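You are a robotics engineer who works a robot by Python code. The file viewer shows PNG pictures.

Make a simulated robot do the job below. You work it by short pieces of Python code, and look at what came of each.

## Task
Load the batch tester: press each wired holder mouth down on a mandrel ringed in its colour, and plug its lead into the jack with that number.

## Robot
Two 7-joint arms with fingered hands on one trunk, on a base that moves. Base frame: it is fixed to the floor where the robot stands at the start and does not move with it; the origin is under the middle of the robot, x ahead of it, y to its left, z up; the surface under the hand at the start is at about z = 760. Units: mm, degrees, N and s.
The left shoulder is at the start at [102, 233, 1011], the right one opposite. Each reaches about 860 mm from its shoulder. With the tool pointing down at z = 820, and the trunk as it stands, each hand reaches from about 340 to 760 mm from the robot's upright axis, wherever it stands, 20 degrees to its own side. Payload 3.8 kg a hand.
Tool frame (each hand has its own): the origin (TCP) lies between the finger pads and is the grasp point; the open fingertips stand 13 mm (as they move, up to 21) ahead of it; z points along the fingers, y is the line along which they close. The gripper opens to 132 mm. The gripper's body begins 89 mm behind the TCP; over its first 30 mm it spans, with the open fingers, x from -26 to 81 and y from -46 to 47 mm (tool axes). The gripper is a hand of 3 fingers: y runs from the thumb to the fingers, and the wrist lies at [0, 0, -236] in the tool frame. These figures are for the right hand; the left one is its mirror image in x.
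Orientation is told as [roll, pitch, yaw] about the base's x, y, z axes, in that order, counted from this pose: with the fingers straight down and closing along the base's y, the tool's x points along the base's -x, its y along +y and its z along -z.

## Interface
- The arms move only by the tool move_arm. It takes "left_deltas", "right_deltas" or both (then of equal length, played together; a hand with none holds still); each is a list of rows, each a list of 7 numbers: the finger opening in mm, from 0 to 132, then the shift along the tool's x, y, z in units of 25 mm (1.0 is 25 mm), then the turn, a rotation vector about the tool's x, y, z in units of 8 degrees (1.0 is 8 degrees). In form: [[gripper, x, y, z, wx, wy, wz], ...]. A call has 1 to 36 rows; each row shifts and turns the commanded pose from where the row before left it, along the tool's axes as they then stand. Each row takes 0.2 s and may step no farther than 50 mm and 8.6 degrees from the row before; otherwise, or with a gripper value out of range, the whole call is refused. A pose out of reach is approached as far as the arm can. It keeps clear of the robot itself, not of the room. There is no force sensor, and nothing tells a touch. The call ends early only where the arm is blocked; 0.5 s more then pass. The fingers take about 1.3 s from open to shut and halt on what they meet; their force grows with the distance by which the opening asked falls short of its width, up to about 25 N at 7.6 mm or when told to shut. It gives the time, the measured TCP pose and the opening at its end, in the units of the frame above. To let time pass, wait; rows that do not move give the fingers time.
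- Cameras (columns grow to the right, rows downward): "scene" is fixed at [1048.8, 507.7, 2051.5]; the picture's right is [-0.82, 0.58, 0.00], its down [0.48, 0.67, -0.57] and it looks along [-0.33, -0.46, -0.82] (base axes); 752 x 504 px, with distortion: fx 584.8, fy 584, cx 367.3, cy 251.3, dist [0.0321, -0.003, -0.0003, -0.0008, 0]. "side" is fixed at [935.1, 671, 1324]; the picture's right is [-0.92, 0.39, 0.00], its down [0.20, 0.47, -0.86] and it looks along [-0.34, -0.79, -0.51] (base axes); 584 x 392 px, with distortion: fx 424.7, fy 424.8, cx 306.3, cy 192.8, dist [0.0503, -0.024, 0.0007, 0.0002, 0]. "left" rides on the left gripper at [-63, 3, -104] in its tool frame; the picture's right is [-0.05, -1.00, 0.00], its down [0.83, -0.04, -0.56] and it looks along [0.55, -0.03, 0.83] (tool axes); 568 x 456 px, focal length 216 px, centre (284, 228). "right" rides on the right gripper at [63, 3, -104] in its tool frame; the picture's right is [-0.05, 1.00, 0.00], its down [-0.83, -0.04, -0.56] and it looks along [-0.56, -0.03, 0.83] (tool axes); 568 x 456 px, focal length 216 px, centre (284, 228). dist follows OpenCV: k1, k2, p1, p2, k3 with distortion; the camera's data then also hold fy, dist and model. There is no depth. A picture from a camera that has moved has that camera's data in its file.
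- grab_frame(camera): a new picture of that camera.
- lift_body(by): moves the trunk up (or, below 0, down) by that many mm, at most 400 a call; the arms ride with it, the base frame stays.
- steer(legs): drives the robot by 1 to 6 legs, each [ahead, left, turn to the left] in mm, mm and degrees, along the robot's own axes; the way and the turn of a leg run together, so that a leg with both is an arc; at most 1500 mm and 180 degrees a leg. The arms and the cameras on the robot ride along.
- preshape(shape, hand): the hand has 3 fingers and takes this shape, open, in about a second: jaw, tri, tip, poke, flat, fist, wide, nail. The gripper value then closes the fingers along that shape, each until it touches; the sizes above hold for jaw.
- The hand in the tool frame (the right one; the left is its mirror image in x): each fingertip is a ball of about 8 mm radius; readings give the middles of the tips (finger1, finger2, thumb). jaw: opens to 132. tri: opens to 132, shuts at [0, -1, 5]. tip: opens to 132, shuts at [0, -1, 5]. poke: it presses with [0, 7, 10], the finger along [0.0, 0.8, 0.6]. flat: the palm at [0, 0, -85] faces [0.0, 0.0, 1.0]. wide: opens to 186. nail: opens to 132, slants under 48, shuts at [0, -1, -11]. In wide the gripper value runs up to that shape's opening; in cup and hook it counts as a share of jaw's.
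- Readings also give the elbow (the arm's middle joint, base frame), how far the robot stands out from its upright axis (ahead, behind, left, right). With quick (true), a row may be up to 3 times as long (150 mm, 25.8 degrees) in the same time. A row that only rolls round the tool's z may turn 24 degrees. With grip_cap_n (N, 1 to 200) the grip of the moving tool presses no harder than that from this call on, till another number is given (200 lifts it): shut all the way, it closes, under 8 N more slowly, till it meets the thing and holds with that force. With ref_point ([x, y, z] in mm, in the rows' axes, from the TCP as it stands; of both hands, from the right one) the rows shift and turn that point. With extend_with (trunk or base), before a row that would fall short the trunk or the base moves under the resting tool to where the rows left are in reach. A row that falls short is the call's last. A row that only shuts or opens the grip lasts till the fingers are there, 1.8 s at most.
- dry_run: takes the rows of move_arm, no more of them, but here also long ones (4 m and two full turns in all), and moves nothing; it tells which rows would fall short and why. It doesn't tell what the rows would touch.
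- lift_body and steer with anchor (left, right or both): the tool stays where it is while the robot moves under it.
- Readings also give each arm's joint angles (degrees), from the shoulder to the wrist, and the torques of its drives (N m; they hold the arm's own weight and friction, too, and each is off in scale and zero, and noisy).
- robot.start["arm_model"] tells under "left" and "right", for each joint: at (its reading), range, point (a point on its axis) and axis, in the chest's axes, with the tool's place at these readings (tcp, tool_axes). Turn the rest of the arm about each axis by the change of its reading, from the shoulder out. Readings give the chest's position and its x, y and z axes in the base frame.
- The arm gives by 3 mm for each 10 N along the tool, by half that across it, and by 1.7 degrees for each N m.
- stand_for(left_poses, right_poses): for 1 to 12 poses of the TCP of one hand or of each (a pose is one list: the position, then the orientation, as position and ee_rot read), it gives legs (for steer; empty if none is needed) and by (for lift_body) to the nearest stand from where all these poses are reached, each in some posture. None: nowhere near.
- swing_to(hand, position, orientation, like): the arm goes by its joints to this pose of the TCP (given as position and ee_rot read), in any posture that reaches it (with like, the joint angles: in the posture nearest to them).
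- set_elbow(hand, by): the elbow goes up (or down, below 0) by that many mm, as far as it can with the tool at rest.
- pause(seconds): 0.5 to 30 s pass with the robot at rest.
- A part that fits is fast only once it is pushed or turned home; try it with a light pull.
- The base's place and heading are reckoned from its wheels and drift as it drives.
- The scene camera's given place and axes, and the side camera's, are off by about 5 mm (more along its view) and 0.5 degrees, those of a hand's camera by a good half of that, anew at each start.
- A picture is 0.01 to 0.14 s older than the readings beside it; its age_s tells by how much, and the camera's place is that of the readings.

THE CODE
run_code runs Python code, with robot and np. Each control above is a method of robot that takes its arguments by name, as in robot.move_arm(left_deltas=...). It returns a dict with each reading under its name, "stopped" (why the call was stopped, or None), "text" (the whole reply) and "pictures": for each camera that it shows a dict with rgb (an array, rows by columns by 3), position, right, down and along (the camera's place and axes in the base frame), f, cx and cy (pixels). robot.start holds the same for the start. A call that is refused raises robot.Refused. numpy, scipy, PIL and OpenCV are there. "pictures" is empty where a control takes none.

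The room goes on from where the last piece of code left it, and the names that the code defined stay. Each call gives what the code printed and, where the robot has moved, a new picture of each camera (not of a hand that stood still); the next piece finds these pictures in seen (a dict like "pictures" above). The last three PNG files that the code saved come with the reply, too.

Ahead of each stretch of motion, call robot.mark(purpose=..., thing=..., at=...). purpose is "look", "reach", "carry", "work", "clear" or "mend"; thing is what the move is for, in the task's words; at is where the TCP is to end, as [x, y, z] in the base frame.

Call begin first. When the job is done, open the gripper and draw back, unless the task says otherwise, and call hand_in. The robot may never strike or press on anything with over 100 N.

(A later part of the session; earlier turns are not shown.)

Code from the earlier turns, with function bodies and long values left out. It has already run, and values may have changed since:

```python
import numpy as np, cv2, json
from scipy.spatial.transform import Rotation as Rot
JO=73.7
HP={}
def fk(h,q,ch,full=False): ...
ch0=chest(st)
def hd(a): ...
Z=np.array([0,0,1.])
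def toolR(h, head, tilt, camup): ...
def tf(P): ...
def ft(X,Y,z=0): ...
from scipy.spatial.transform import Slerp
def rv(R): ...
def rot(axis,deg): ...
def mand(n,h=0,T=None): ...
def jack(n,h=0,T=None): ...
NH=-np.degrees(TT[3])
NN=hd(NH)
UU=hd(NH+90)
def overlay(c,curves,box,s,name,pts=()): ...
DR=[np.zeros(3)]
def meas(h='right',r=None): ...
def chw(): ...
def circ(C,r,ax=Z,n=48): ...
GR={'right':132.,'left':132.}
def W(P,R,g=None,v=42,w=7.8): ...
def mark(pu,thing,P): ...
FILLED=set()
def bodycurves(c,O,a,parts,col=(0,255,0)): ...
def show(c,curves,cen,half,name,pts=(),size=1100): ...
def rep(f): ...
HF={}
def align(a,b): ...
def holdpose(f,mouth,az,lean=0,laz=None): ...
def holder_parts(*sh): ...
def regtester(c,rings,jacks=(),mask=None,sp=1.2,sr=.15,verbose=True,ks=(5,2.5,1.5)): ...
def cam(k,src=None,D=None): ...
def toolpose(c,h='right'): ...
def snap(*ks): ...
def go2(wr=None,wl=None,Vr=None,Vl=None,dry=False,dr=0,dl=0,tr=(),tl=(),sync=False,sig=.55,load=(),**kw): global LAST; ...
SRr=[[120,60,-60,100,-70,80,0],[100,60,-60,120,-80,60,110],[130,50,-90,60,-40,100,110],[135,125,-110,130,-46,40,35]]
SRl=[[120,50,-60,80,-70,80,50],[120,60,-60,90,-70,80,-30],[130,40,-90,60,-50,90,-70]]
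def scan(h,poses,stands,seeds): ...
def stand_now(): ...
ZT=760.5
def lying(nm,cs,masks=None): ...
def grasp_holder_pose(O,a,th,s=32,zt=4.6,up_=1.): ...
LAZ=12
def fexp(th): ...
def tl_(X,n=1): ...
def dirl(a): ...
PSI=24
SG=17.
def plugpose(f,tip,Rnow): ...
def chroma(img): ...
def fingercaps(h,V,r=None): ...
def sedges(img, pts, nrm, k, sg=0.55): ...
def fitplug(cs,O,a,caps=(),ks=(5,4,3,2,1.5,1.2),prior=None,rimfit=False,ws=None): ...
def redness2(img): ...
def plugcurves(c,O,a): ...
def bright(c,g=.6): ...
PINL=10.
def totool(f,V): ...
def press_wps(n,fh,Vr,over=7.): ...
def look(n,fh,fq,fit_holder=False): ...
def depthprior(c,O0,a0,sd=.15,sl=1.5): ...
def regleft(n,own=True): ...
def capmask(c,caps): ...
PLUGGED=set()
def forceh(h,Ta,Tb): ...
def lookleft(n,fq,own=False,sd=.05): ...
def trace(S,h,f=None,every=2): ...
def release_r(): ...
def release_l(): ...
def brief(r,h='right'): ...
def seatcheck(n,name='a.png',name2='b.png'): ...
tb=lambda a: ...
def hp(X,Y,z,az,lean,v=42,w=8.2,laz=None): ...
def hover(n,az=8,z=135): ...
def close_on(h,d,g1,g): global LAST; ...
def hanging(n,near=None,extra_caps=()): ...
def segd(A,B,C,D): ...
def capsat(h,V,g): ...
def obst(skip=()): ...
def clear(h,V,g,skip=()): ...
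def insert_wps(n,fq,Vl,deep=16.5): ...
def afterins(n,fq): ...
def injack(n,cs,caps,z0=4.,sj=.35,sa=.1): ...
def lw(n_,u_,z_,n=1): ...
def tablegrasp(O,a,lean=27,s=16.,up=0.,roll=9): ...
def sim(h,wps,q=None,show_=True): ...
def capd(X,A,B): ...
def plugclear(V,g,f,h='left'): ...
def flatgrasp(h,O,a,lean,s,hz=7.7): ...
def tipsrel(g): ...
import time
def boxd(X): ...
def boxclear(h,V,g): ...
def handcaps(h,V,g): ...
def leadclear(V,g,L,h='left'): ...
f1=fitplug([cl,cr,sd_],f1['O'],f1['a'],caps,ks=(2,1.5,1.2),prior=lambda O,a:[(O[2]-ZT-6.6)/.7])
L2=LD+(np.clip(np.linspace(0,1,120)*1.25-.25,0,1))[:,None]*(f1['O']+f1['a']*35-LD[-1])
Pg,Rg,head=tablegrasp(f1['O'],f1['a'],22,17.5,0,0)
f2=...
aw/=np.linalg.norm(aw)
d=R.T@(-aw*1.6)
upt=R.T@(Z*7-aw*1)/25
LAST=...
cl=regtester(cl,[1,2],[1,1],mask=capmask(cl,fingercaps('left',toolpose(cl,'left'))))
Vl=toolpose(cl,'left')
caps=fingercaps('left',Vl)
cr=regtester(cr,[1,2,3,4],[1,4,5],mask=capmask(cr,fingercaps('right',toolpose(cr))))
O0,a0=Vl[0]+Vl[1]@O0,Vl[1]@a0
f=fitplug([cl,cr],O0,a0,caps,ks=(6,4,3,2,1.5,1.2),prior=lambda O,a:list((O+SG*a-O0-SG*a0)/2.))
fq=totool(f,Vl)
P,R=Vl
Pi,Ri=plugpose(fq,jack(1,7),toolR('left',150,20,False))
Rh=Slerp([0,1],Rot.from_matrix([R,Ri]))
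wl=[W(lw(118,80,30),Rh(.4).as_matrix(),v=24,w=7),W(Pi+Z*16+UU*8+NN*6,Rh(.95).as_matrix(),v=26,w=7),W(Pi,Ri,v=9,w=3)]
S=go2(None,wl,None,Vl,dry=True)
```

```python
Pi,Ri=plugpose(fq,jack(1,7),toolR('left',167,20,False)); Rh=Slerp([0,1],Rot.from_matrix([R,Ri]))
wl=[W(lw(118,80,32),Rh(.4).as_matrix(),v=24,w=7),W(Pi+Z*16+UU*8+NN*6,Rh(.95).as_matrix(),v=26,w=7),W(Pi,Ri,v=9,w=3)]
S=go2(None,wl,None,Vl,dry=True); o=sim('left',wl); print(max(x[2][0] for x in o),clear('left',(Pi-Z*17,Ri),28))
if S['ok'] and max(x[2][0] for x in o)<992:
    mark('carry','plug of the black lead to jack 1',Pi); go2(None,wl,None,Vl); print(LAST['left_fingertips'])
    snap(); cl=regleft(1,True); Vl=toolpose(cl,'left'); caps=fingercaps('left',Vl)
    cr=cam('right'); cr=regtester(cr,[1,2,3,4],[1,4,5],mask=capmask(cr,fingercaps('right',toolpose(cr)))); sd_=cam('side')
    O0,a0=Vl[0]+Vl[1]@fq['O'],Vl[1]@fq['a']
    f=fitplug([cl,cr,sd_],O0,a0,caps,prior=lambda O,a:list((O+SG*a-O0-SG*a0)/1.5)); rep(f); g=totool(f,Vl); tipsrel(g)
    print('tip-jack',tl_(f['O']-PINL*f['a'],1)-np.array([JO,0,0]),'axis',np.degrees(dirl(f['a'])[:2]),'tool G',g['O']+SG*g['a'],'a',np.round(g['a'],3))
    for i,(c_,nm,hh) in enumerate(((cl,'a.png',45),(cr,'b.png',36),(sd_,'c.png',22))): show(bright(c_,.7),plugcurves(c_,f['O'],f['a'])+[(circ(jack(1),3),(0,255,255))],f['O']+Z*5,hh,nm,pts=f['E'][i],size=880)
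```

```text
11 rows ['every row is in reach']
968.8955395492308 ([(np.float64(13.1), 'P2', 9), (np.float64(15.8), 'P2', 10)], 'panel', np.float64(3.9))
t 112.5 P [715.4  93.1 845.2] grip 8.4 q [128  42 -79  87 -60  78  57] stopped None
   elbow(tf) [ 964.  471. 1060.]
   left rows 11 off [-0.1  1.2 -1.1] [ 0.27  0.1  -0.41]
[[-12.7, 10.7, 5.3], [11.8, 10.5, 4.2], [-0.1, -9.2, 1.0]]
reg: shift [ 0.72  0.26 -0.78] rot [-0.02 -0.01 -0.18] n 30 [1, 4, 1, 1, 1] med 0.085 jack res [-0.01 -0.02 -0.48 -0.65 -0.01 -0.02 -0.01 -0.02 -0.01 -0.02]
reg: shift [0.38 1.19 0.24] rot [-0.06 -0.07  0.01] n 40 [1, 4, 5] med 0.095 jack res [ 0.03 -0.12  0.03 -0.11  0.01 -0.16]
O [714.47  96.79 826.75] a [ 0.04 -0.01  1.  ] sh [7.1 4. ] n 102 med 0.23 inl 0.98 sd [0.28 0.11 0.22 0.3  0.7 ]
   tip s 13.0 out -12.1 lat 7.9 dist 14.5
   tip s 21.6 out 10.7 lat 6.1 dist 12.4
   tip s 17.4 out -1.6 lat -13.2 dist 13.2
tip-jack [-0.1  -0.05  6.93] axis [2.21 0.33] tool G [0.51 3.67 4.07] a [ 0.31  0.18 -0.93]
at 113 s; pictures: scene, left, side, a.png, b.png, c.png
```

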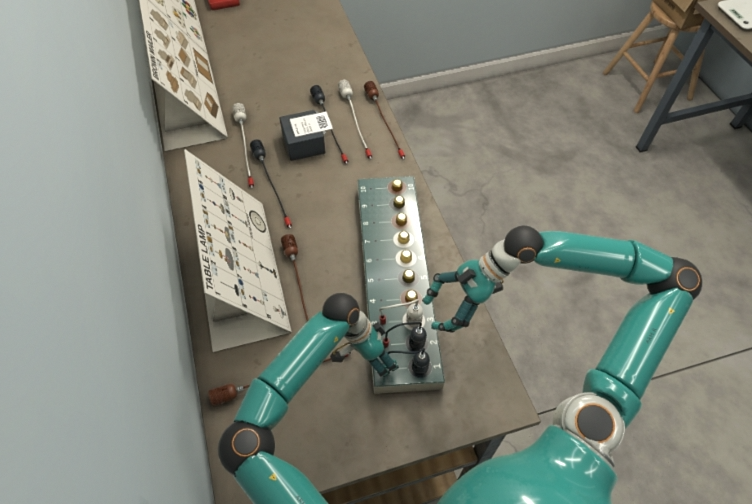

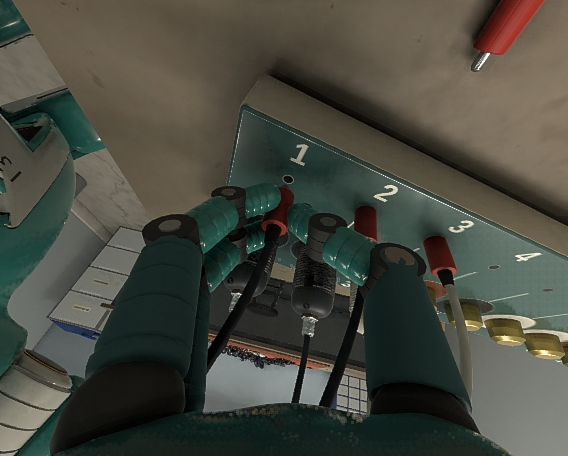

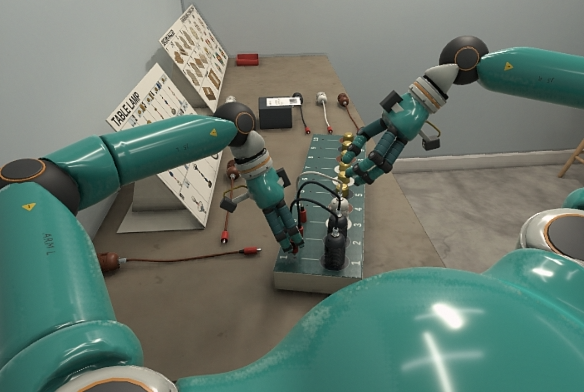

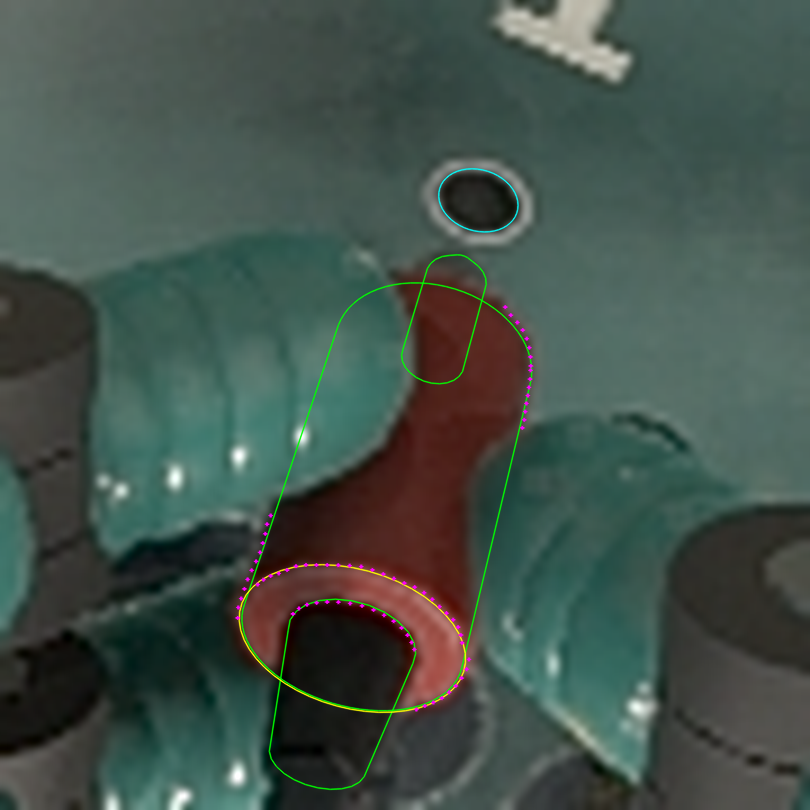

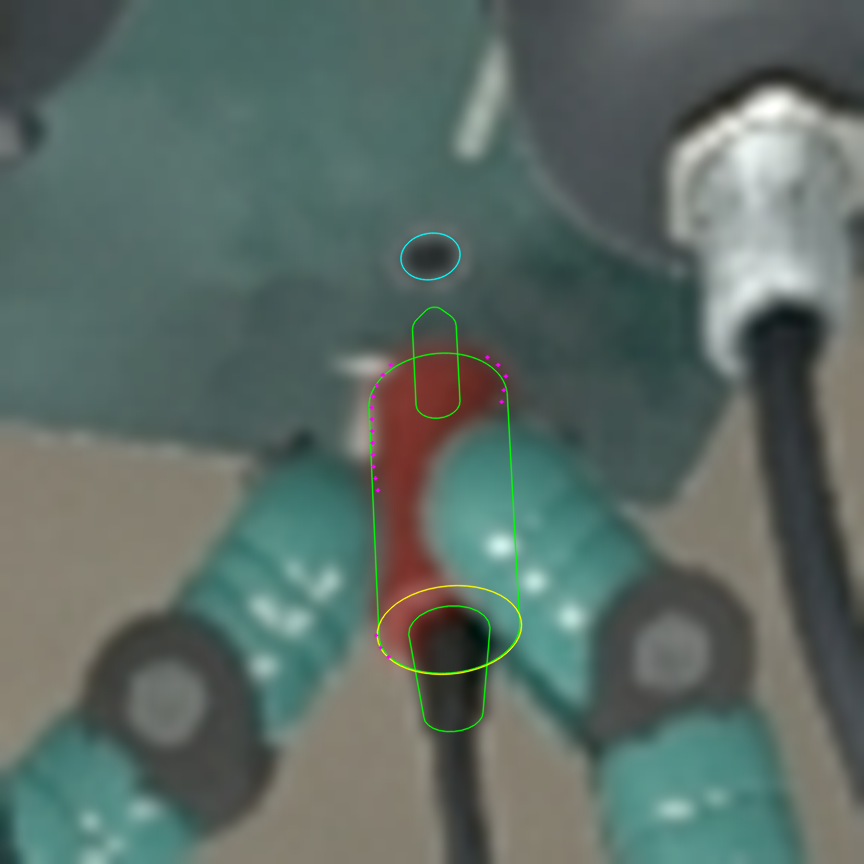

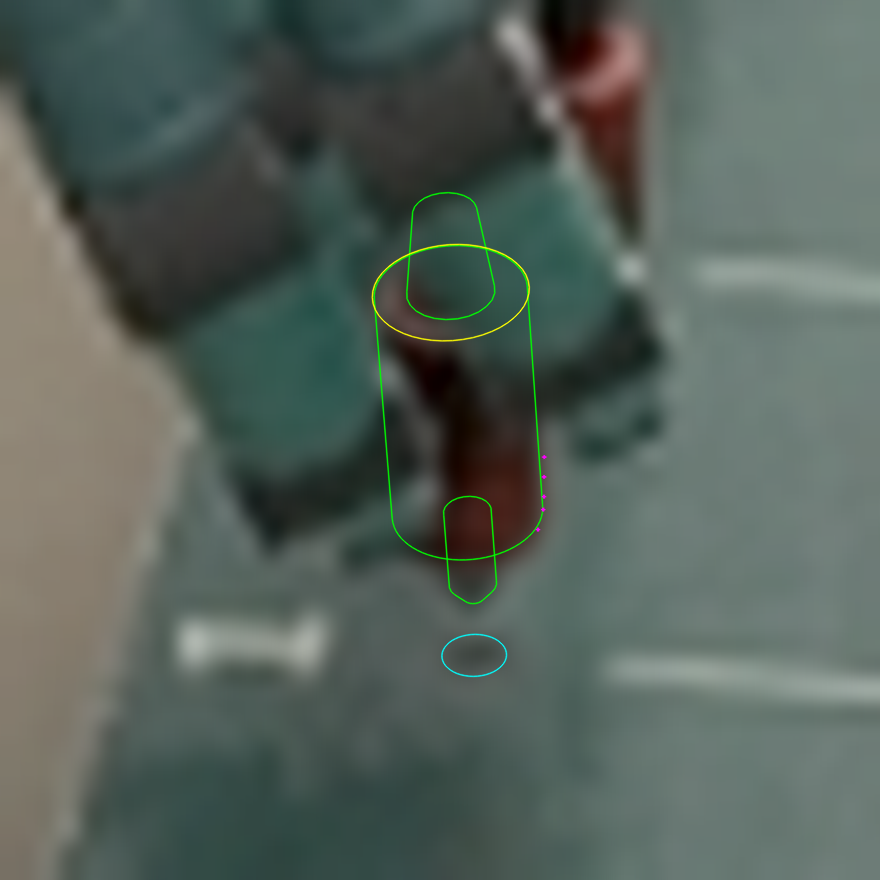

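```python
fq=g
def insert_wps(n,fq,Vl,deep=16.,comp=(-.9,-.9)):
    P1,R1=plugpose(fq,jack(n,2.),Vl[1]); c=NN*comp[0]+UU*comp[1]; return [W(P1,R1,v=3,w=1.2),W(P1-Z*4.5,R1,v=3),W(P1-Z*8+c,R1,v=3.5),W(P1-Z*(2+deep)+c*1.3,R1,v=4)]
wl=insert_wps(1,fq,Vl); T0=LAST['left_joint torques']
mark('work','plug the black lead into jack 1',wl[-1]['P']); S=go2(None,wl,None,Vl,load=('left',))
print('force',forceh('left',T0,LAST['left_joint torques']),LAST['left_fingertips'])
def afterins(n,fq,rings=None,jacks=None):
    snap(); cl=regleft(n,False); Vl=toolpose(cl,'left'); O0,a0=Vl[0]+Vl[1]@fq['O'],Vl[1]@fq['a']; print('rigid tip',tl_(O0-PINL*a0,n)-np.array([JO,0,0]),np.degrees(dirl(a0)[:2]))
    nb=[k for k in (n-1,n,n+1,n+2,n+3) if 1<=k<=10]; cr=cam('right'); cr=regtester(cr,rings or nb,jacks or [k for k in nb if k>n and k not in PLUGGED],mask=capmask(cr,fingercaps('right',toolpose(cr))))
    caps=fingercaps('left',Vl)+fingercaps('right',toolpose(cr))+[(mand(k,12),mand(k,45),19.5) for k in FILLED]
    f=injack(n,[cl,cr],caps,z0=1.5)
    for c_,nm,hh in ((cl,'a.png',40),(cr,'b.png',36),(cam('side'),'c.png',20)): show(bright(c_),plugcurves(c_,jack(n),Z),jack(n,12),hh,nm,size=720)
    return f
f=afterins(1,fq,[1,2,3,4],[4,5])
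```

```text
t 114.5 P [714.4  91.3 827.9] grip 9.3 q [127  40 -81  86 -62  77  58] stopped None
   elbow(tf) [ 955.  468. 1055.]
   left rows 9 off [ 1.6 -1.9  5.5] [0.16 0.26 0.04]
force [ -6.    -2.1  -13.17] [[-12.7, 10.7, 5.3], [11.8, 10.5, 4.2], [-0.1, -8.2, 2.9]]
reg: shift [1.14 0.43 0.49] rot [-0.06  0.03 -0.09] n 30 [4] med 0.065 jack res [ 0.04 -0.57]
rigid tip [ -0.29  -1.08 -10.47] [0.2  0.04]
reg: shift [0.09 0.22 0.37] rot [-0.01 -0.12  0.12] n 39 [4, 5] med 0.09 jack res [ 0.03 -0.2   0.11 -0.  ]
O [714.24  96.27 810.52] a [-0.    0.01  1.  ] sh [7.1 4. ] n 94 med 0.22 inl 0.94 sd [0.21 0.1  0.19 0.3  0.47]
  front [ 0.36 -0.55  0.69] rim [ 0.21 -0.4  25.89] axis [-0.36  0.35]
at 115 s; pictures: scene, left, side, a.png, b.png, c.png
```

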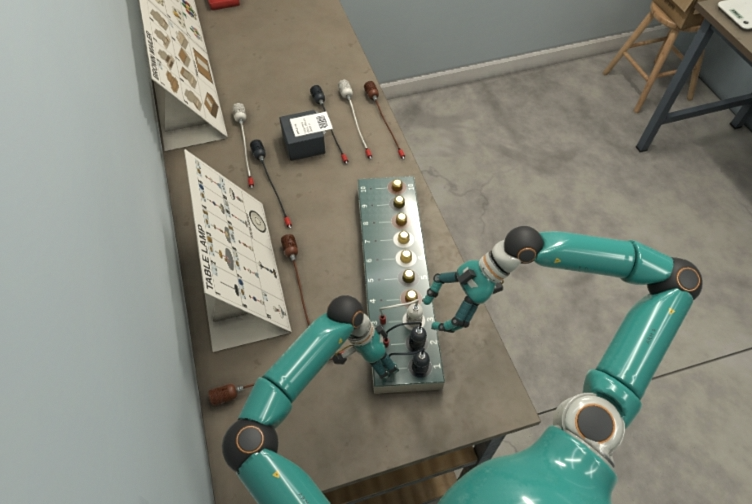

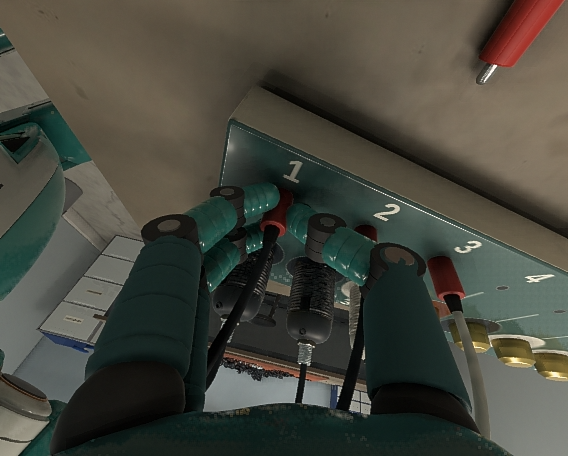

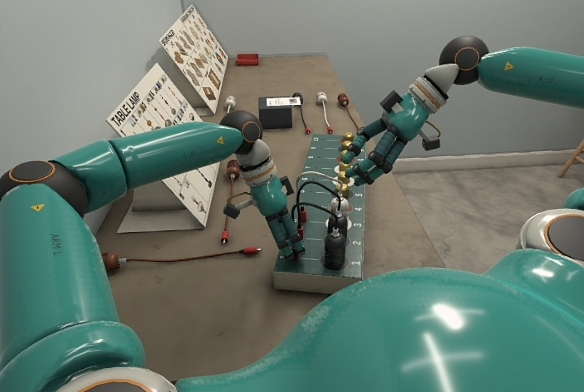

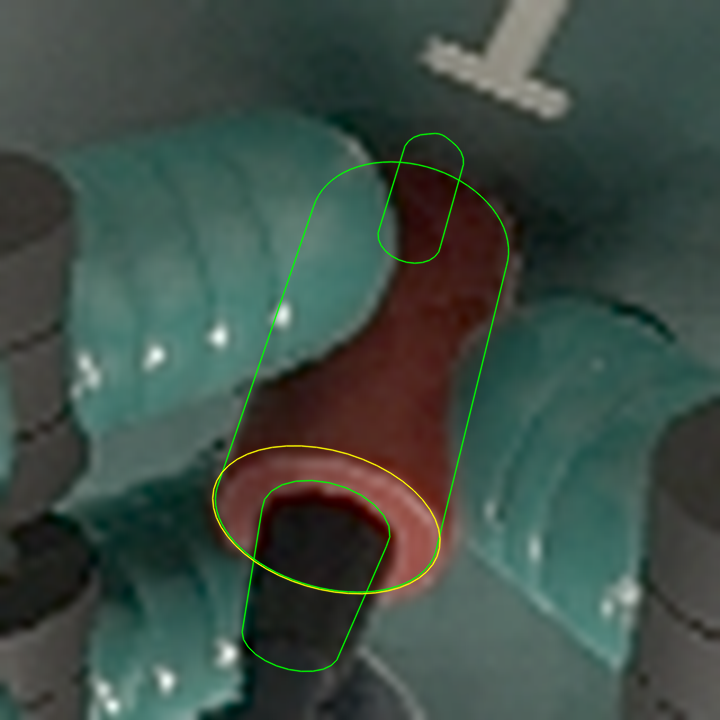

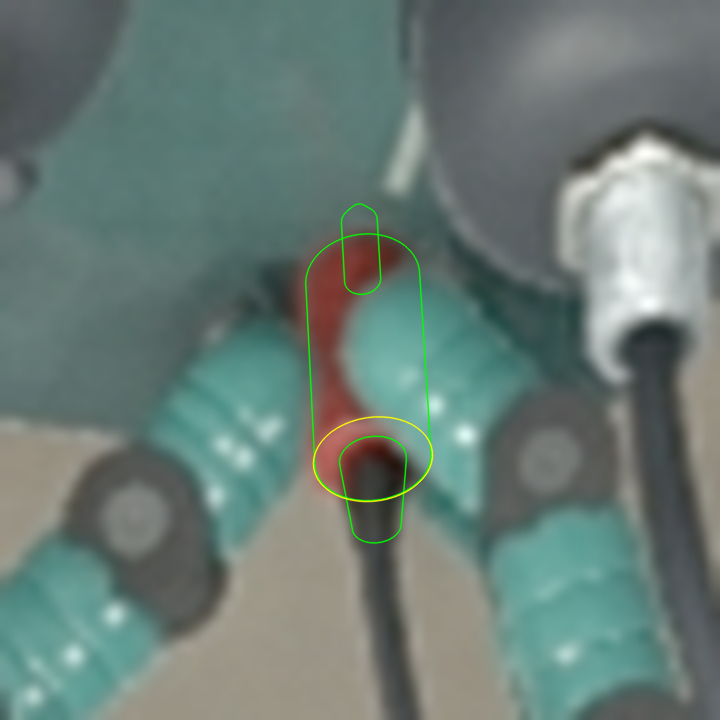

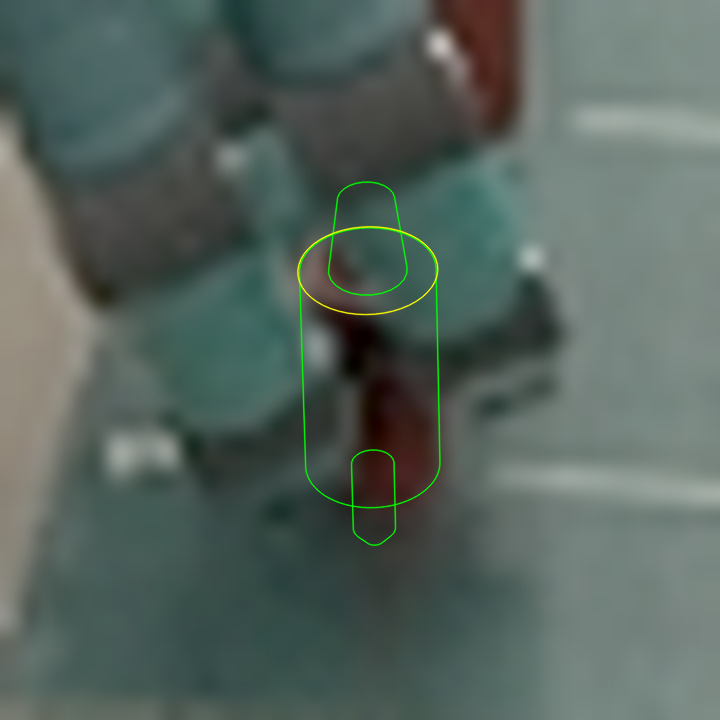

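```python
PLUGGED.add(1)
import linecache
ks=[k for k in linecache.cache if 'hp(' in ''.join(linecache.cache[k][2]) and not k.endswith('.py')] ; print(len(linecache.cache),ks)
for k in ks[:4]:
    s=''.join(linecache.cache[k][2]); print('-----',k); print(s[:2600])
```

```text
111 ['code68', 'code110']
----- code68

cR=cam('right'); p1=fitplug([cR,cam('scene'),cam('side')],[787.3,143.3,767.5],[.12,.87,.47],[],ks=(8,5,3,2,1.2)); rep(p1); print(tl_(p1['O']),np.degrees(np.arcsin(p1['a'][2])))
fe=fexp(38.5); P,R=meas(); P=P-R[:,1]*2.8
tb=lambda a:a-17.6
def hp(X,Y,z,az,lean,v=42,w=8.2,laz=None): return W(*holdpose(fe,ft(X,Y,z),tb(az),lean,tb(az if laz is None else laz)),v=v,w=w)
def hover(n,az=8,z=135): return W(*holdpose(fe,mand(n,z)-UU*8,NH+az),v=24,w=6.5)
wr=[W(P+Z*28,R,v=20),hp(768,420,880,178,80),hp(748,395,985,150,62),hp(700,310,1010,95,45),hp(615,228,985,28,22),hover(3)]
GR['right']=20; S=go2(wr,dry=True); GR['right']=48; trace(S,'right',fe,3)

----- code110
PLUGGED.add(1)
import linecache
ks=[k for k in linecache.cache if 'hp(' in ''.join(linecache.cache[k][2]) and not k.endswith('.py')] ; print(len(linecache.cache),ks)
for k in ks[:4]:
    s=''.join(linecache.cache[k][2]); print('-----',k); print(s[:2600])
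at 115 s; pictures: none, as the robot has not moved
```

```python
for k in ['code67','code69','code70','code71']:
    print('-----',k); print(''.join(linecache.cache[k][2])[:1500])
print(HP,HF.keys())
HF['B1']=lying('B1',[cam('side'),cam('scene')]); fB=HF['B1']; print(tf(fB['O']))
for i,(k,nm) in enumerate((('side','a.png'),('scene','b.png'))): show(bright(cam(k),.8),bodycurves(cam(k),fB['O'],fB['a'],holder_parts()),fB['O']+fB['a']*60,(60,35),nm,pts=fB['E'][i],size=960)
```

```text
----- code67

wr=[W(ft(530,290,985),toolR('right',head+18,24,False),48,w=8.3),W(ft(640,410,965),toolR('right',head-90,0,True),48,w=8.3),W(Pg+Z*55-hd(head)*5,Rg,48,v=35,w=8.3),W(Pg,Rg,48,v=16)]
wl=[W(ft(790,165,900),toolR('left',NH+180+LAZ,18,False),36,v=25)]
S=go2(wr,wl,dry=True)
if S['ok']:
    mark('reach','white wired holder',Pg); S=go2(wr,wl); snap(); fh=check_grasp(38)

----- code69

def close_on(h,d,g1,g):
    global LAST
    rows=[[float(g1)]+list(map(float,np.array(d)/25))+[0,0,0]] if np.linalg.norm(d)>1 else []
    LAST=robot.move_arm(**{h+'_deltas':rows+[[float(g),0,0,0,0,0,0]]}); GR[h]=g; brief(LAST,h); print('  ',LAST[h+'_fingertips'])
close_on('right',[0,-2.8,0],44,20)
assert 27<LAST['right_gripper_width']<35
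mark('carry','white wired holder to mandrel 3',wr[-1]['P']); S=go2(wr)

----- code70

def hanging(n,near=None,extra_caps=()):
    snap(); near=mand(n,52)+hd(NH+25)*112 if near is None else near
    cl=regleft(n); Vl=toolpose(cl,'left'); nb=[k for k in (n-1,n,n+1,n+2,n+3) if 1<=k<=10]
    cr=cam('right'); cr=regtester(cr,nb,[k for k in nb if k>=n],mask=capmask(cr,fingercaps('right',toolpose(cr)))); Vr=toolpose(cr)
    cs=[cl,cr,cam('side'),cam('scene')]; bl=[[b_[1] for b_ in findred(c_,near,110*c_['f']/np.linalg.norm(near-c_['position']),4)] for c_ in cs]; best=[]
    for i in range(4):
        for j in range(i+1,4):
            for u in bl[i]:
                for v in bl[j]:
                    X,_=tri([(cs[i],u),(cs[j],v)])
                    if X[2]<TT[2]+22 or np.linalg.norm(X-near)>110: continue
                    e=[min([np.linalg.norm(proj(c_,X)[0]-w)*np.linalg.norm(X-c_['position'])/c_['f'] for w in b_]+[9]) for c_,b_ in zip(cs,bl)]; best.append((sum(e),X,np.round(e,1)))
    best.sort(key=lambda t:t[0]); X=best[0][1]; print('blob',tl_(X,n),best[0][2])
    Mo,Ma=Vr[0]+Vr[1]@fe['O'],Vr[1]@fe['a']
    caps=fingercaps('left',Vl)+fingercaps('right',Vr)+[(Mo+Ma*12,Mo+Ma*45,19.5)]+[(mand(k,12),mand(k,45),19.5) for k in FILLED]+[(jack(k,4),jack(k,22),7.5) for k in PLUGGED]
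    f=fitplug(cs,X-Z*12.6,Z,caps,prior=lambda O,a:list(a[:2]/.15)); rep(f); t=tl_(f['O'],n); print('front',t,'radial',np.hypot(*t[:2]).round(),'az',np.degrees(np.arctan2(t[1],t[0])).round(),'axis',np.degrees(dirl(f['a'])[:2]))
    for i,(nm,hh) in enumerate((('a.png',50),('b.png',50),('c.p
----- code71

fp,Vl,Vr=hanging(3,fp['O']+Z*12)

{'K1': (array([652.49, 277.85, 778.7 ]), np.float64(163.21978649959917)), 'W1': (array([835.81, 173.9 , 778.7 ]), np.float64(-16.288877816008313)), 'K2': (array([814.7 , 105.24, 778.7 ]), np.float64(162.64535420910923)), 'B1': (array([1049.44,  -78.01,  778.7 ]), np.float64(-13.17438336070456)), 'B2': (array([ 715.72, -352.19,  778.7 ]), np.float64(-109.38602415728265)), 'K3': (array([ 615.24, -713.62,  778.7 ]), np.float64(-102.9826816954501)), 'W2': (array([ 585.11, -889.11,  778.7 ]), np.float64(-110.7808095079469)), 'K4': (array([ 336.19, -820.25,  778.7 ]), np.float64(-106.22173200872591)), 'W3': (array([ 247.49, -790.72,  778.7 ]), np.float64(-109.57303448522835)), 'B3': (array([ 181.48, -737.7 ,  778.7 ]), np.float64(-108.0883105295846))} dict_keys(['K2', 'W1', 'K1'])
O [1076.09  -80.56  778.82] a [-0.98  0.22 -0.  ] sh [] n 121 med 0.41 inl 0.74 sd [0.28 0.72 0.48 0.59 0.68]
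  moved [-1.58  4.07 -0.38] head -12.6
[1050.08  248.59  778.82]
at 115 s; pictures: a.png, b.png
```

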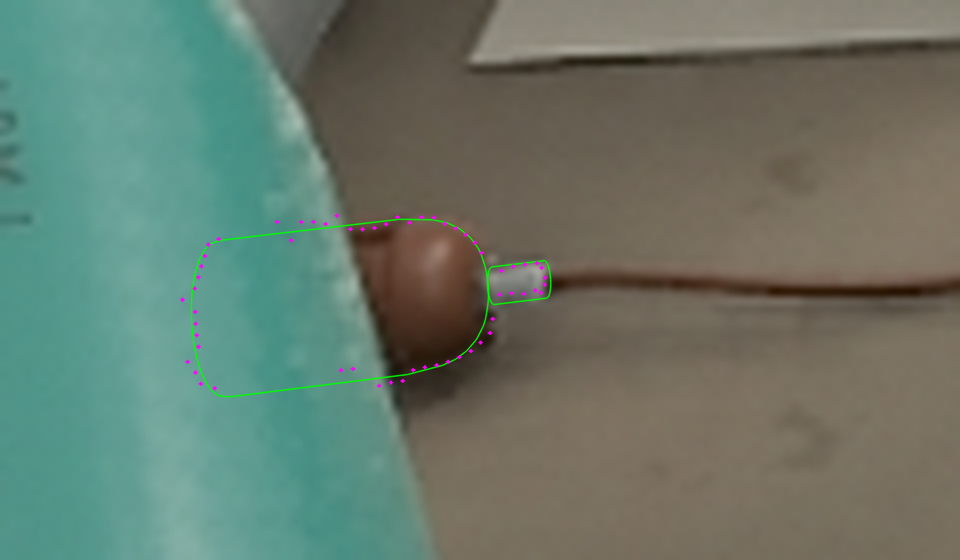

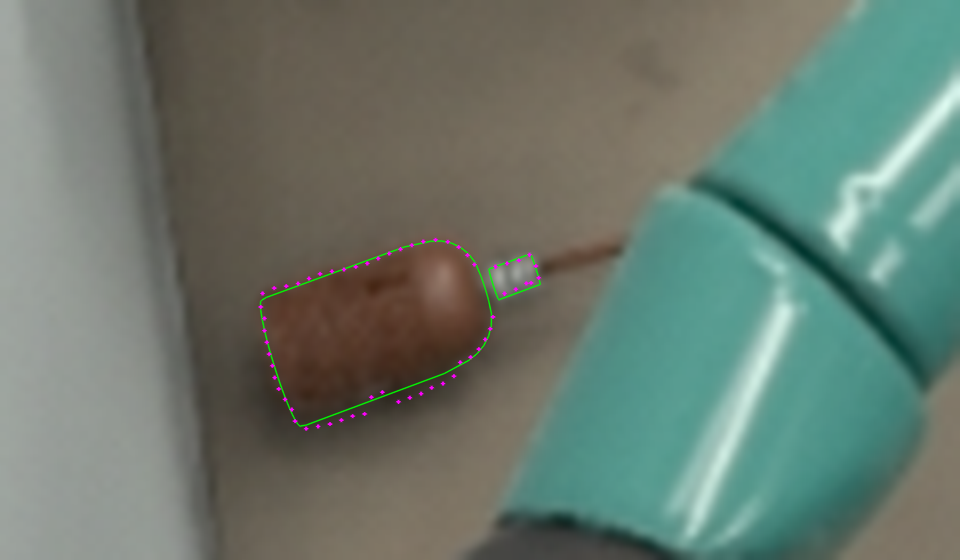

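```python
def armcaps(h,q,ch=None):
    P,R,pts,ax=fk(h,q,ch or chw(),True); sx=-1 if h=='left' else 1
    return [(pts[1],pts[3],60),(pts[3],pts[5],52),(pts[5],P-R[:,2]*110,46),(P-R[:,2]*100,P-R[:,2]*30,55),(P+R@np.array([sx*63,0,-106.]),P+R@np.array([sx*30,0,-150.]),18),(P,P,30)]
def armdist(A,B): return min(segd(a,b,c,d)-r1-r2 for a,b,r1 in A for c,d,r2 in B)
fe=fexp(42.5)
Pg,Rg,head=grasp_holder_pose(fB['O'],fB['a'],42); print(tf(Pg),head+17.6)
wr1=[W(ft(640,300,1010),toolR('right',head-45,15,False),48,w=8.3),W(ft(800,290,960),toolR('right',head-90+180,0,False) ,48,w=8.3),W(Pg+Z*50-hd(head)*20,Rg,48,v=35,w=8.3),W(Pg,Rg,48,v=16)]
P,R=meas(); print(tf(P),np.round(LAST['right_joint angles']))
def rollpath(Pa,Ra,Pb,Rb,sgn,n=4,bump=np.zeros(3)):
    # swing-twist interpolation with a chosen sense of roll about the tool's z
    A=align(Ra[:,2],Rb[:,2]); tw=np.degrees(rv((A@Ra).T@Rb))[2]; tw=tw%360 if sgn>0 else tw%360-360; out=[]
    for t in np.linspace(0,1,n+1)[1:]: out.append((Pa+(Pb-Pa)*t+bump*4*t*(1-t),Rot.from_rotvec(rv(A)*t).as_matrix()@Ra@rot(Z,tw*t)))
    return out
for sgn in (1,-1):
    ws=[W(p,r,48) for p,r in rollpath(P,R,Pg+Z*50-hd(head)*20,Rg,sgn,4,Z*40)]+[W(Pg,Rg,48,v=16)]
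    o=sim('right',ws); print(sgn,len(o))
    for x in o[::4]+o[-1:]: print('  ',np.round(x[0]).astype(int),round(x[1],1),x[2].round(),x[3].round())
```

```text
[1015.19  244.83  783.42] 5.008368894969594
[548.85 286.73 986.3 ] [130. 106. -76. 124. -47.  58.  62.]
1 28
   [130 105 -75 124 -48  57  66] 0.0 [ 125.  408. 1102.] [ 390.  281. 1155.]
   [132  91 -77 120 -56  53 106] 0.0 [ 181.  353. 1110.] [ 466.  272. 1151.]
   [136  77 -83 112 -62  49 144] 0.0 [ 251.  315. 1120.] [ 546.  263. 1138.]
   [ 147   62 -102  102  -55   37  171] 0.0 [ 333.  308. 1158.] [ 625.  254. 1117.]
   [ 159   40 -127   88  -11   26  171] 0.0 [ 447.  342. 1202.] [ 704.  245. 1084.]
   [ 159   17 -146   69   36   31  172] 5.6 [ 561.  386. 1176.] [ 784.  236. 1041.]
   [ 151   10 -146   65   58   23  172] 63.4 [ 592.  384. 1126.] [845. 230. 990.]
   [ 147    7 -146   61   58   23  172] 63.8 [ 602.  383. 1098.] [858. 231. 959.]
-1 29
   [130 105 -75 124 -48  57  61] 0.0 [ 124.  408. 1102.] [ 390.  281. 1155.]
   [129  91 -73 120 -57  54  43] 0.0 [ 178.  353. 1103.] [ 463.  272. 1151.]
   [127  77 -72 113 -66  53  21] 0.0 [ 246.  309. 1095.] [ 539.  263. 1139.]
   [126  63 -71 103 -73  54  -6] 0.0 [ 320.  283. 1079.] [ 615.  255. 1120.]
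   [124  49 -72  90 -79  53 -37] 0.0 [ 395.  275. 1055.] [ 691.  246. 1089.]
   [122  34 -72  73 -81  53 -73] 0.0 [ 474.  287. 1025.] [ 768.  237. 1050.]
   [ 121   17  -70   47  -80   53 -113] 0.0 [556. 328. 995.] [ 839.  230. 1004.]
   [ 119    9  -69   36  -80   51 -121] 0.0 [585. 352. 971.] [858. 231. 959.]
   [ 119    9  -69   36  -80   51 -121] 0.0 [585. 352. 971.] [858. 231. 959.]
at 115 s; pictures: none, as the robot has not moved
```

```python
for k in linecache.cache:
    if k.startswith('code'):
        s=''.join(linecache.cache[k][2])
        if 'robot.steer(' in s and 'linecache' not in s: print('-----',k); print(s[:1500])
print(LAST['text'][:2500]); print(stand_now(),DR)
```

```text
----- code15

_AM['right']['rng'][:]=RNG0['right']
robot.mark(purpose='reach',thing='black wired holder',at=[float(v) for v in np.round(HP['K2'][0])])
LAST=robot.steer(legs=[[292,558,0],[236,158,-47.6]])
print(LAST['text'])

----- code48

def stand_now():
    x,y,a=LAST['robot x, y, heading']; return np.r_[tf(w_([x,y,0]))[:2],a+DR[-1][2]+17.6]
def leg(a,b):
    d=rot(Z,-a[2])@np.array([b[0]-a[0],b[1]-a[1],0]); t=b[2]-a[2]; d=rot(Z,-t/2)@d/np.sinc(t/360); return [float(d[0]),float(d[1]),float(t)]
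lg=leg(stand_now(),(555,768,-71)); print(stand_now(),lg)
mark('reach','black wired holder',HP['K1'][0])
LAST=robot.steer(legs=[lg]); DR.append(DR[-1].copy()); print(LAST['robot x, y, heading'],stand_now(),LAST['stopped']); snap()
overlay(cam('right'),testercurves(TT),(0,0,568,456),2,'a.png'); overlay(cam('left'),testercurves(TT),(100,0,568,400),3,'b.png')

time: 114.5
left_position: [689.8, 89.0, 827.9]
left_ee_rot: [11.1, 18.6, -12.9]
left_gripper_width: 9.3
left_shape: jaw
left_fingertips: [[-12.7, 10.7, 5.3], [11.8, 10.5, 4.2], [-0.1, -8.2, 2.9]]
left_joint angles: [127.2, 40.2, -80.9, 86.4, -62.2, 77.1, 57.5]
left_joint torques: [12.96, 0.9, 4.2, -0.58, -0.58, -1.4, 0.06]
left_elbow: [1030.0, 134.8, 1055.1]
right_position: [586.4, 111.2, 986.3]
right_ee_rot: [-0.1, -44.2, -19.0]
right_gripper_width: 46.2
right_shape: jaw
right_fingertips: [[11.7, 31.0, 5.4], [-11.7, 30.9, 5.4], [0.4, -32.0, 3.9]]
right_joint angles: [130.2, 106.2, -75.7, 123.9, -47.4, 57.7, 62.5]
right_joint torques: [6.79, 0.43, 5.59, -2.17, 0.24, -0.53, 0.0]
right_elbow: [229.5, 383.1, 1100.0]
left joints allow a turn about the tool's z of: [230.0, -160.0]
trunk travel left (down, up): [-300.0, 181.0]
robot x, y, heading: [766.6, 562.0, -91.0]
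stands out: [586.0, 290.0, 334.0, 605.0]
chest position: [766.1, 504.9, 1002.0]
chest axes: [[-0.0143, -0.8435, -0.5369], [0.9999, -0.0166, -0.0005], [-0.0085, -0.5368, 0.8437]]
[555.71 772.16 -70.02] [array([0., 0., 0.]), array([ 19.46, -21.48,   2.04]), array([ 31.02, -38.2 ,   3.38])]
at 115 s; pictures: none, as the robot has not moved
```

```python
print(ch0, chw(), LAZ, PSI)
stands=[(X,Y,h) for X in (60,100,140) for Y in range(-350,301,50) for h in (-45,-30,-15,0,15,30)]
fe=fexp(42); fq_=dict(a=np.array([.3,.14,-.943])); fq_['O']=np.array([1.5,3.5,4.8])-17*fq_['a']
t0=time.time(); SC={}
def pickpose(nm,th): return grasp_holder_pose(np.r_[HP[nm][0][:2],ZT+18.7]+hd(HP[nm][1])*29,-hd(HP[nm][1]),th)[:2]
for nm in ('B1','B2','K3','W2','K4','W3','B3'): SC[nm]=scan('right',[pickpose(nm,42)],stands,SRr)[:,0]
print(time.time()-t0)
for nm in ('B1','B2','K3','W2','K4','W3','B3'):
    ok=[s for s,m in zip(stands,SC[nm]) if m>5 and s[0]==140]; print(nm,{h:(min(s[1] for s in ok if s[2]==h),max(s[1] for s in ok if s[2]==h)) for h in sorted({s[2] for s in ok})})
```

```text
(array([  54.8,    1. , 1001. ]), array([[ 0.84,  0.  ,  0.54],
       [ 0.  ,  1.  ,  0.  ],
       [-0.54,  0.  ,  0.84]])) (array([ 766.04,  510.96, 1002.  ]), array([[ 0.04,  1.  ,  0.02],
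       [-0.84,  0.04, -0.54],
       [-0.54, -0.  ,  0.84]])) 12 24
6.811462640762329
B1 {15: (200, 300), 30: (50, 300)}
B2 {-15: (200, 300), 0: (0, 300), 15: (-100, 300), 30: (-200, 300)}
K3 {-15: (-200, 0), 0: (-350, 200), 15: (-350, 250), 30: (-350, 250)}
W2 {0: (-350, -100), 15: (-350, 0), 30: (-350, 0)}
K4 {-45: (-350, 50), -30: (-350, 150), -15: (-350, 200), 0: (-350, 250), 15: (-250, 250), 30: (0, 150)}
W3 {-45: (-350, 150), -30: (-350, 200), -15: (-350, 250), 0: (-150, 250), 15: (50, 250), 30: (-100, 250)}
B3 {-45: (-300, 250), -30: (-300, 300), -15: (-50, 300), 0: (0, 300), 15: (0, 300), 30: (-50, 300)}
at 115 s; pictures: none, as the robot has not moved
```

```python
t0=time.time()
stands=[(X,Y,h) for X in (60,100,140) for Y in range(-450,201,50) for h in (-30,-15,0,15,30)]
for nm in ('B1','B2','K3','W2','K4','W3','B3'): SC[nm]=scan('right',[pickpose(nm,42)],stands,SRr)[:,0]
for n in range(4,11):
    for az in (35,50,65): SC[('p',n,az)]=scan('right',[holdpose(fe,mand(n,0),NH+az)],stands,SRr)[:,0]
    SC[('l',n)]=scan('left',[plugpose(fq_,jack(n,-10),toolR('left',NH+180+25,20,False))],stands,SRl)[:,0]
print(time.time()-t0)
def summ(m,thr=6):
    for X in (60,100,140):
        ok=[s for s,v in zip(stands,m) if v>thr and s[0]==X]
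        if ok: print('    X',X,{h:[s[1] for s in ok if s[2]==h] for h in sorted({s[2] for s in ok})})
for n in range(4,11):
    for az in (35,50,65): print(n,az); summ(np.minimum(SC[('p',n,az)],SC[('l',n)]))
```

```text
29.62354063987732
4 35
    X 60 {-30: [-50, 0, 50, 100, 150, 200], -15: [-100, -50, 0, 50, 100, 150, 200]}
4 50
    X 60 {-30: [-100, -50, 0, 50, 100, 150, 200], -15: [-150, -100, -50, 0, 50, 100, 150, 200], 0: [-250, -200, -150, -100, -50, 0, 50, 100], 15: [-300, -250, -200, -150, -100]}
    X 100 {-30: [0, 50, 100, 150, 200], -15: [-150, -100, -50, 0, 100, 150], 0: [-250, -200, -150, -100, -50], 15: [-350, -300, -250, -200, -150, -100]}
    X 140 {-30: [200], 0: [-250, -200, -150], 15: [-350]}
4 65
    X 60 {-30: [-100, -50, 0, 50, 100, 150, 200], -15: [-200, -150, -100, -50, 0, 50, 100, 150, 200], 0: [-300, -250, -200, -150, -100, -50, 0, 50, 100, 150], 15: [-300, -250, -200, -150, -100, -50, 0]}
    X 100 {-30: [-150, -100, -50, 0, 50, 100, 150, 200], -15: [-200, -150, -100, -50, 0, 50, 100, 150, 200], 0: [-300, -250, -200, -150, -100, -50, 0, 50], 15: [-350, -300, -250, -200, -150, -100, -50], 30: [-150]}
    X 140 {-30: [-50, 100, 150, 200], -15: [-200, -150, -100, 100], 0: [-300, -250, -200, -150, -100], 15: [-350, -300, -250, -200, -150, -100], 30: [-350, -300, -250, -200]}
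5 35
    X 60 {-30: [-50, 0, 50, 100, 150, 200], -15: [-150, -100, -50, 0, 50, 100, 150]}
    X 100 {-30: [200]}
5 50
    X 60 {-30: [-150, -100, -50, 0, 50, 100, 150, 200], -15: [-250, -200, -150, -100, -50, 0, 50, 100, 150, 200], 0: [-300, -250, -200, -150, -100, -50, 0], 15: [-400, -350, -300, -250, -200, -150]}
    X 100 {-30: [100, 150, 200], -15: [-200, -150, -100, 100], 0: [-300, -250, -200, -150], 15: [-400, -350, -300, -250, -200]}
    X 140 {0: [-300, -250, -200]}
5 65
    X 60 {-30: [-200, -150, -100, -50, 0, 50, 100, 150, 200], -15: [-250, -200, -150, -100, -50, 0, 50, 100, 150, 200], 0: [-350, -300, -250, -200, -150, -100, -50, 0, 50], 15: [-400, -350, -300, -250, -200, -150, -100, -50]}
    X 100 {-30: [-200, -150, -100, -50, 0, 50, 100, 150, 200], -15: [-250, -200, -150, -100, -50, 0, 50, 100, 150, 200], 0: [-350, -300, -250, -200, -150, -100, -50, 0], 15: [-400, -350, -300, -250, -200, -150, -100], 30: [-300, -250]}
    X 140 {-30: [100, 150, 200], -15: [-250, -200, -150], 0: [-350, -300, -250, -200], 15: [-400, -350, -300, -250, -200], 30: [-450, -400, -350, -300, -250]}
6 35
    X 60 {-30: [100, 150, 200], -15: [-150]}
    X 100 {-30: [150]}
6 50
    X 60 {-30: [-200, -150, -100, -50, 0, 50, 100, 150, 200], -15: [-300, -250, -200, -150, -100, -50, 0, 50, 100], 0: [-350, -300, -250, -200, -150, -100], 15: [-450, -400, -350, -300, -250]}
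    X 100 {-30: [100, 150, 200], -15: [-300, -200], 0: [-350, -300, -250], 15: [-450]}
6 65
    X 60 {-30: [-250, -200, -150, -100, -50, 0, 50, 100, 150, 200], -15: [-300, -250, -200, -150, -100, -50, 0, 50, 100, 150, 200], 0: [-400, -350, -300, -250, -200, -150, -100, -50], 15: [-450, -400, -350, -300, -250, -200, -150]}
    X 100 {-30: [-250, -200, -150, -100, -50, 0, 50, 100, 150, 200], -15: [-350, -300, -250, -200, -150, -100, -50, 0, 50], 0: [-400, -350, -300, -250, -200, -150, -100], 15: [-450, -400, -350, -300, -250, -200], 30: [-400, -350, -300]}
    X 140 {-30: [50, 100, 150, 200], 0: [-400, -350, -300, -250], 15: [-450, -400, -350, -300], 30: [-450, -400, -350]}
7 35
    X 60 {-30: [50, 100, 150, 200], -15: [-200]}
7 50
    X 60 {-30: [-200, -150, -100, -50, 0, 50, 100, 150, 200], -15: [-350, -300, -250, -200, -50, 0], 0: [-450, -400, -350, -300, -250, -200], 15: [-450, -400, -350, -300]}
    X 100 {-30: [50, 100, 150, 200], 0: [-400, -350, -300]}
7 65
    X 60 {-30: [-300, -250, -200, -150, -100, -50, 0, 50, 100, 150, 200], -15: [-400, -350, -300, -250, -200, -150, -100, -50, 0, 50, 100, 150], 0: [-450, -400, -350, -300, -250, -200, -150, -100], 15: [-450, -400, -350, -300, -250, -200]}
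    X 100 {-30: [-250, -50, 0, 50, 100, 150, 200], -15: [-400, -350, -300, -250, -50, 200], 0: [-450, -400, -350, -300, -250], 15: [-450, -400, -350, -300], 30: [-450, -400]}
    X 140 {-30: [50, 100, 150, 200], 0: [-450, -400, -350], 15: [-450, -400, -350], 30: [-450, -400]}
8 35
    X 60 {-30: [50, 100, 150, 200]}
8 50
    X 60 {-30: [-50, 0, 50, 100, 150, 200], -15: [-400, -350, -300], 0: [-450, -400, -350, -300], 15: [-450, -400]}
    X 100 {-30: [0, 150, 200], 0: [-450, -400]}
8 65
    X 60 {-30: [-350, -300, -250, -200, -150, -100, -50, 0, 50, 100, 150, 200], -15: [-450, -400, -350, -300, -250, -200, -150, -100, -50, 0, 50, 100], 0: [-450, -400, -350, -300, -250, -200], 15: [-450, -400, -350, -300], 30: [-450, -400]}
    X 100 {-30: [-100, -50, 0, 50, 100, 150, 200], -15: [-450, -400, -350], 0: [-450, -400, -350], 15: [-450, -400, -350], 30: [-450]}
    X 140 {-30: [150, 200], 0: [-450, -400], 15: [-450], 30: [-450]}
9 35
    X 60 {-30: [0, 100, 150]}
    X 100 {-30: [200]}
9 50
    X 60 {-30: [-100, -50, 0, 50, 100, 150], -15: [-450], 0: [-450, -400]}
    X 100 {-30: [150, 200]}
    X 140 {-30: [200]}
9 65
    X 60 {-30: [-400, -350, -300, -250, -200, -150, -100, -50, 0, 50, 100, 150], -15: [-450, -400, -350, -300, -250, -200, -150, 50], 0: [-450, -400, -350, -300, -250], 15: [-450, -400]}
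    X 100 {-30: [-100, -50, 0, 50, 100, 150, 200], 0: [-450], 15: [-450]}
    X 140 {-30: [100, 150, 200]}
10 35
    X 60 {-30: [100]}
    X 100 {-30: [150]}
10 50
    X 60 {-30: [-150, -100, -50, 0, 50, 100]}
    X 100 {-30: [100, 150]}
    X 140 {-30: [150]}
10 65
    X 60 {-30: [-400, -250, -200, -150, -100, -50, 0, 50, 100], -15: [-450, -250], 0: [-450], 15: [-450]}
    X 100 {-30: [-150, -100, -50, 0, 50, 100, 150]}
    X 140 {-30: [50, 100, 150]}
at 115 s; pictures: none, as the robot has not moved
```

```python
for nm,ns in (('B1',(4,)),('B2',(4,8)),('K3',(5,)),('W2',(6,7)),('W3',(6,7)),('K4',(9,)),('B3',(8,10))):
    for n in ns:
        for az in (50,65):
            print(nm,n,az); summ(np.minimum(np.minimum(SC[('p',n,az)],SC[('l',n)]),SC[nm]),4)
```

```text
B1 4 50
B1 4 65
B2 4 50
B2 4 65
    X 100 {0: [100], 15: [-50, 0], 30: [-150]}
    X 140 {15: [-100], 30: [-200]}
B2 8 50
B2 8 65
K3 5 50
    X 60 {15: [-350, -300, -250, -200, -150]}
    X 100 {0: [-300, -250, -200, -150], 15: [-400, -350, -300, -250, -200]}
    X 140 {0: [-300, -250, -200], 15: [-400]}
K3 5 65
    X 60 {15: [-350, -300, -250, -200, -150, -100, -50]}
    X 100 {0: [-300, -250, -200, -150, -100, -50, 0], 15: [-450, -400, -350, -300, -250, -200, -150, -100], 30: [-300, -250]}
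    X 140 {-15: [-200, -150], 0: [-350, -300, -250, -200], 15: [-450, -400, -350, -300, -250, -200], 30: [-450, -400, -350, -300, -250]}
W2 6 50
    X 60 {15: [-400, -350, -300, -250]}
    X 100 {15: [-450, -400, -350, -300, -250]}
    X 140 {0: [-350, -300, -250]}
W2 6 65
    X 60 {15: [-400, -350, -300, -250]}
    X 100 {15: [-450, -400, -350, -300, -250, -200], 30: [-400, -350, -300]}
    X 140 {0: [-400, -350, -300, -250], 15: [-450, -400, -350, -300, -250], 30: [-450, -400, -350]}
W2 7 50
    X 60 {15: [-400, -350, -300]}
    X 100 {15: [-450, -400]}
    X 140 {0: [-400]}
W2 7 65
    X 60 {15: [-400, -350, -300, -250], 30: [-350]}
    X 100 {15: [-450, -400, -350, -300], 30: [-450, -400]}
    X 140 {0: [-450, -400, -350], 15: [-450, -400, -350], 30: [-450, -400]}
W3 6 50
    X 60 {-30: [-200, -150, -100, -50, 0, 50, 100, 150], -15: [-300, -250, -200, -150, -100, -50, 0, 50, 100, 150, 200], 0: [-400, -350, -300, -250, -200, -150, -100], 15: [-450, -400, -250]}
    X 100 {-30: [50, 100, 150, 200], -15: [-300, -250, -200], 0: [-350, -300, -250, -200]}
W3 6 65
    X 60 {-30: [-250, -200, -150, -100, -50, 0, 50, 100, 150], -15: [-350, -300, -250, -200, -150, -100, -50, 0, 50, 100, 150, 200], 0: [-400, -350, -300, -250, -200, -150, -100, -50, 0], 15: [-450, -400, -250, -200, -150]}
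    X 100 {-30: [-250, -200, -150, -100, -50, 0, 50, 100, 150, 200], -15: [-350, -300, -250, -200, -150, -100, -50, 0, 50, 100, 200], 0: [-400, -350, -300, -250, -200, -150, -100]}
    X 140 {-30: [50, 100, 150, 200], -15: [-350, -300, -250], 0: [-400]}
W3 7 50
    X 60 {-30: [-200, -150, -100, -50, 0, 50, 100, 150], -15: [-350, -300, -250, -200, -150, -100, -50, 0, 50], 0: [-450, -400, -350, -300, -250, -200], 15: [-450, -400]}
    X 100 {-30: [50, 100, 150, 200], 0: [-450, -400, -350, -300]}
    X 140 {0: [-400]}
W3 7 65
    X 60 {-30: [-300, -250, -200, -150, -100, -50, 0, 50, 100, 150], -15: [-400, -350, -300, -250, -200, -150, -100, -50, 0, 50, 100, 150], 0: [-450, -400, -350, -300, -250, -200, -150, -100], 15: [-450, -400, -250, -200]}
    X 100 {-30: [-250, -200, -100, -50, 0, 50, 100, 150, 200], -15: [-400, -350, -300, -250, -100, -50, 200], 0: [-450, -400, -350, -300, -250]}
    X 140 {-30: [0, 50, 100, 150, 200], 0: [-450, -400]}
K4 9 50
    X 60 {-30: [-100, -50, 0, 50], -15: [-450, -400], 0: [-450, -400], 15: [-450]}
    X 100 {-30: [100], 0: [-450]}
K4 9 65
    X 60 {-30: [-450, -400, -350, -300, -250, -200, -150, -100, -50, 0, 50], -15: [-450, -400, -350, -300, -250, -200, -150, -100, 50], 0: [-450, -400, -350, -300, -250], 15: [-450, -400]}
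    X 100 {-30: [-100, -50, 0, 50, 100], -15: [-450], 0: [-450], 15: [-450]}
    X 140 {-30: [100, 150]}
B3 8 50
    X 60 {-30: [-250, -100, -50, 0, 50, 100, 150, 200], -15: [-400, -350, -300, -100, -50], 0: [-450, -400]}
    X 100 {-30: [0, 50, 100, 150, 200]}
    X 140 {-30: [200]}
B3 8 65
    X 60 {-30: [-400, -350, -300, -250, -200, -150, -100, -50, 0, 50, 100, 150, 200], -15: [-450, -400, -350, -300, -250, -200, -150, -100, -50, 0, 50, 100], 0: [-450, -400]}
    X 100 {-30: [-300, -100, -50, 0, 50, 100, 150, 200], -15: [-400, -350, -100, 150]}
    X 140 {-30: [100, 150, 200]}
B3 10 50
    X 60 {-30: [-150, -100, -50, 0, 50, 100], 0: [-450]}
    X 100 {-30: [50, 100, 150]}
    X 140 {-30: [150]}
B3 10 65
    X 60 {-30: [-400, -250, -200, -150, -100, -50, 0, 50, 100], -15: [-450, -400, -250, -200, 0], 0: [-450]}
    X 100 {-30: [-150, -100, -50, 0, 50, 100, 150]}
    X 140 {-30: [50, 100, 150]}
at 115 s; pictures: none, as the robot has not moved
```

```python
print(robot.start['text'][:1200])
for k,nm in (('scene','a.png'),('side','b.png')):
    c=cam(k,robot.start['pictures']); cv=[(circ(np.array([0,0,z_]),r_),col) for r_,z_,col in ((220,0,(255,0,0)),(290,0,(0,255,0)),(220,250,(255,255,0)))]
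    cv+=[(np.array([ft(361,y,z_) for y in (-1400,505)]),(0,255,255)) for z_ in (0,760)]
    overlay(c,cv,(0,0,c['rgb'].shape[1],c['rgb'].shape[0]),2,nm)
```

```text
time: 0.0
left_position: [438.6, 29.1, 984.1]
left_ee_rot: [0.1, -0.1, 0.0]
left_gripper_width: 131.7
left_shape: jaw
left_fingertips: [[-11.9, 73.9, 5.2], [12.3, 73.8, 5.1], [0.5, -74.7, 4.4]]
left_joint angles: [135.5, 48.3, -60.9, 99.6, -68.1, 108.0, -2.6]
left_joint torques: [15.16, 3.32, 5.86, -1.63, -0.06, -0.08, 0.03]
left_elbow: [396.6, 306.2, 1117.9]
right_position: [306.6, -211.7, 1054.3]
right_ee_rot: [0.0, 0.0, -0.1]
right_gripper_width: 131.8
right_shape: jaw
right_fingertips: [[11.6, 73.4, 4.5], [-11.8, 74.5, 5.0], [0.4, -75.8, 3.7]]
right_joint angles: [44.9, 144.9, 27.5, 117.1, -26.4, 92.3, 139.4]
right_joint torques: [3.41, 5.0, 2.71, -4.87, 0.01, -0.02, 0.0]
right_elbow: [102.2, -426.5, 1251.7]
trunk travel left (down, up): [-300.0, 182.0]
robot x, y, heading: [-1.0, -2.0, 0.0]
stands out: [526.0, 289.0, 371.0, 504.0]
chest position: [54.8, 1.0, 1001.0]
chest axes: [[0.8433, 0.0, -0.5375], [0.0, 1.0, 0.0], [0.5375, 0.0, 0.8433]]
at 115 s; pictures: a.png, b.png
```

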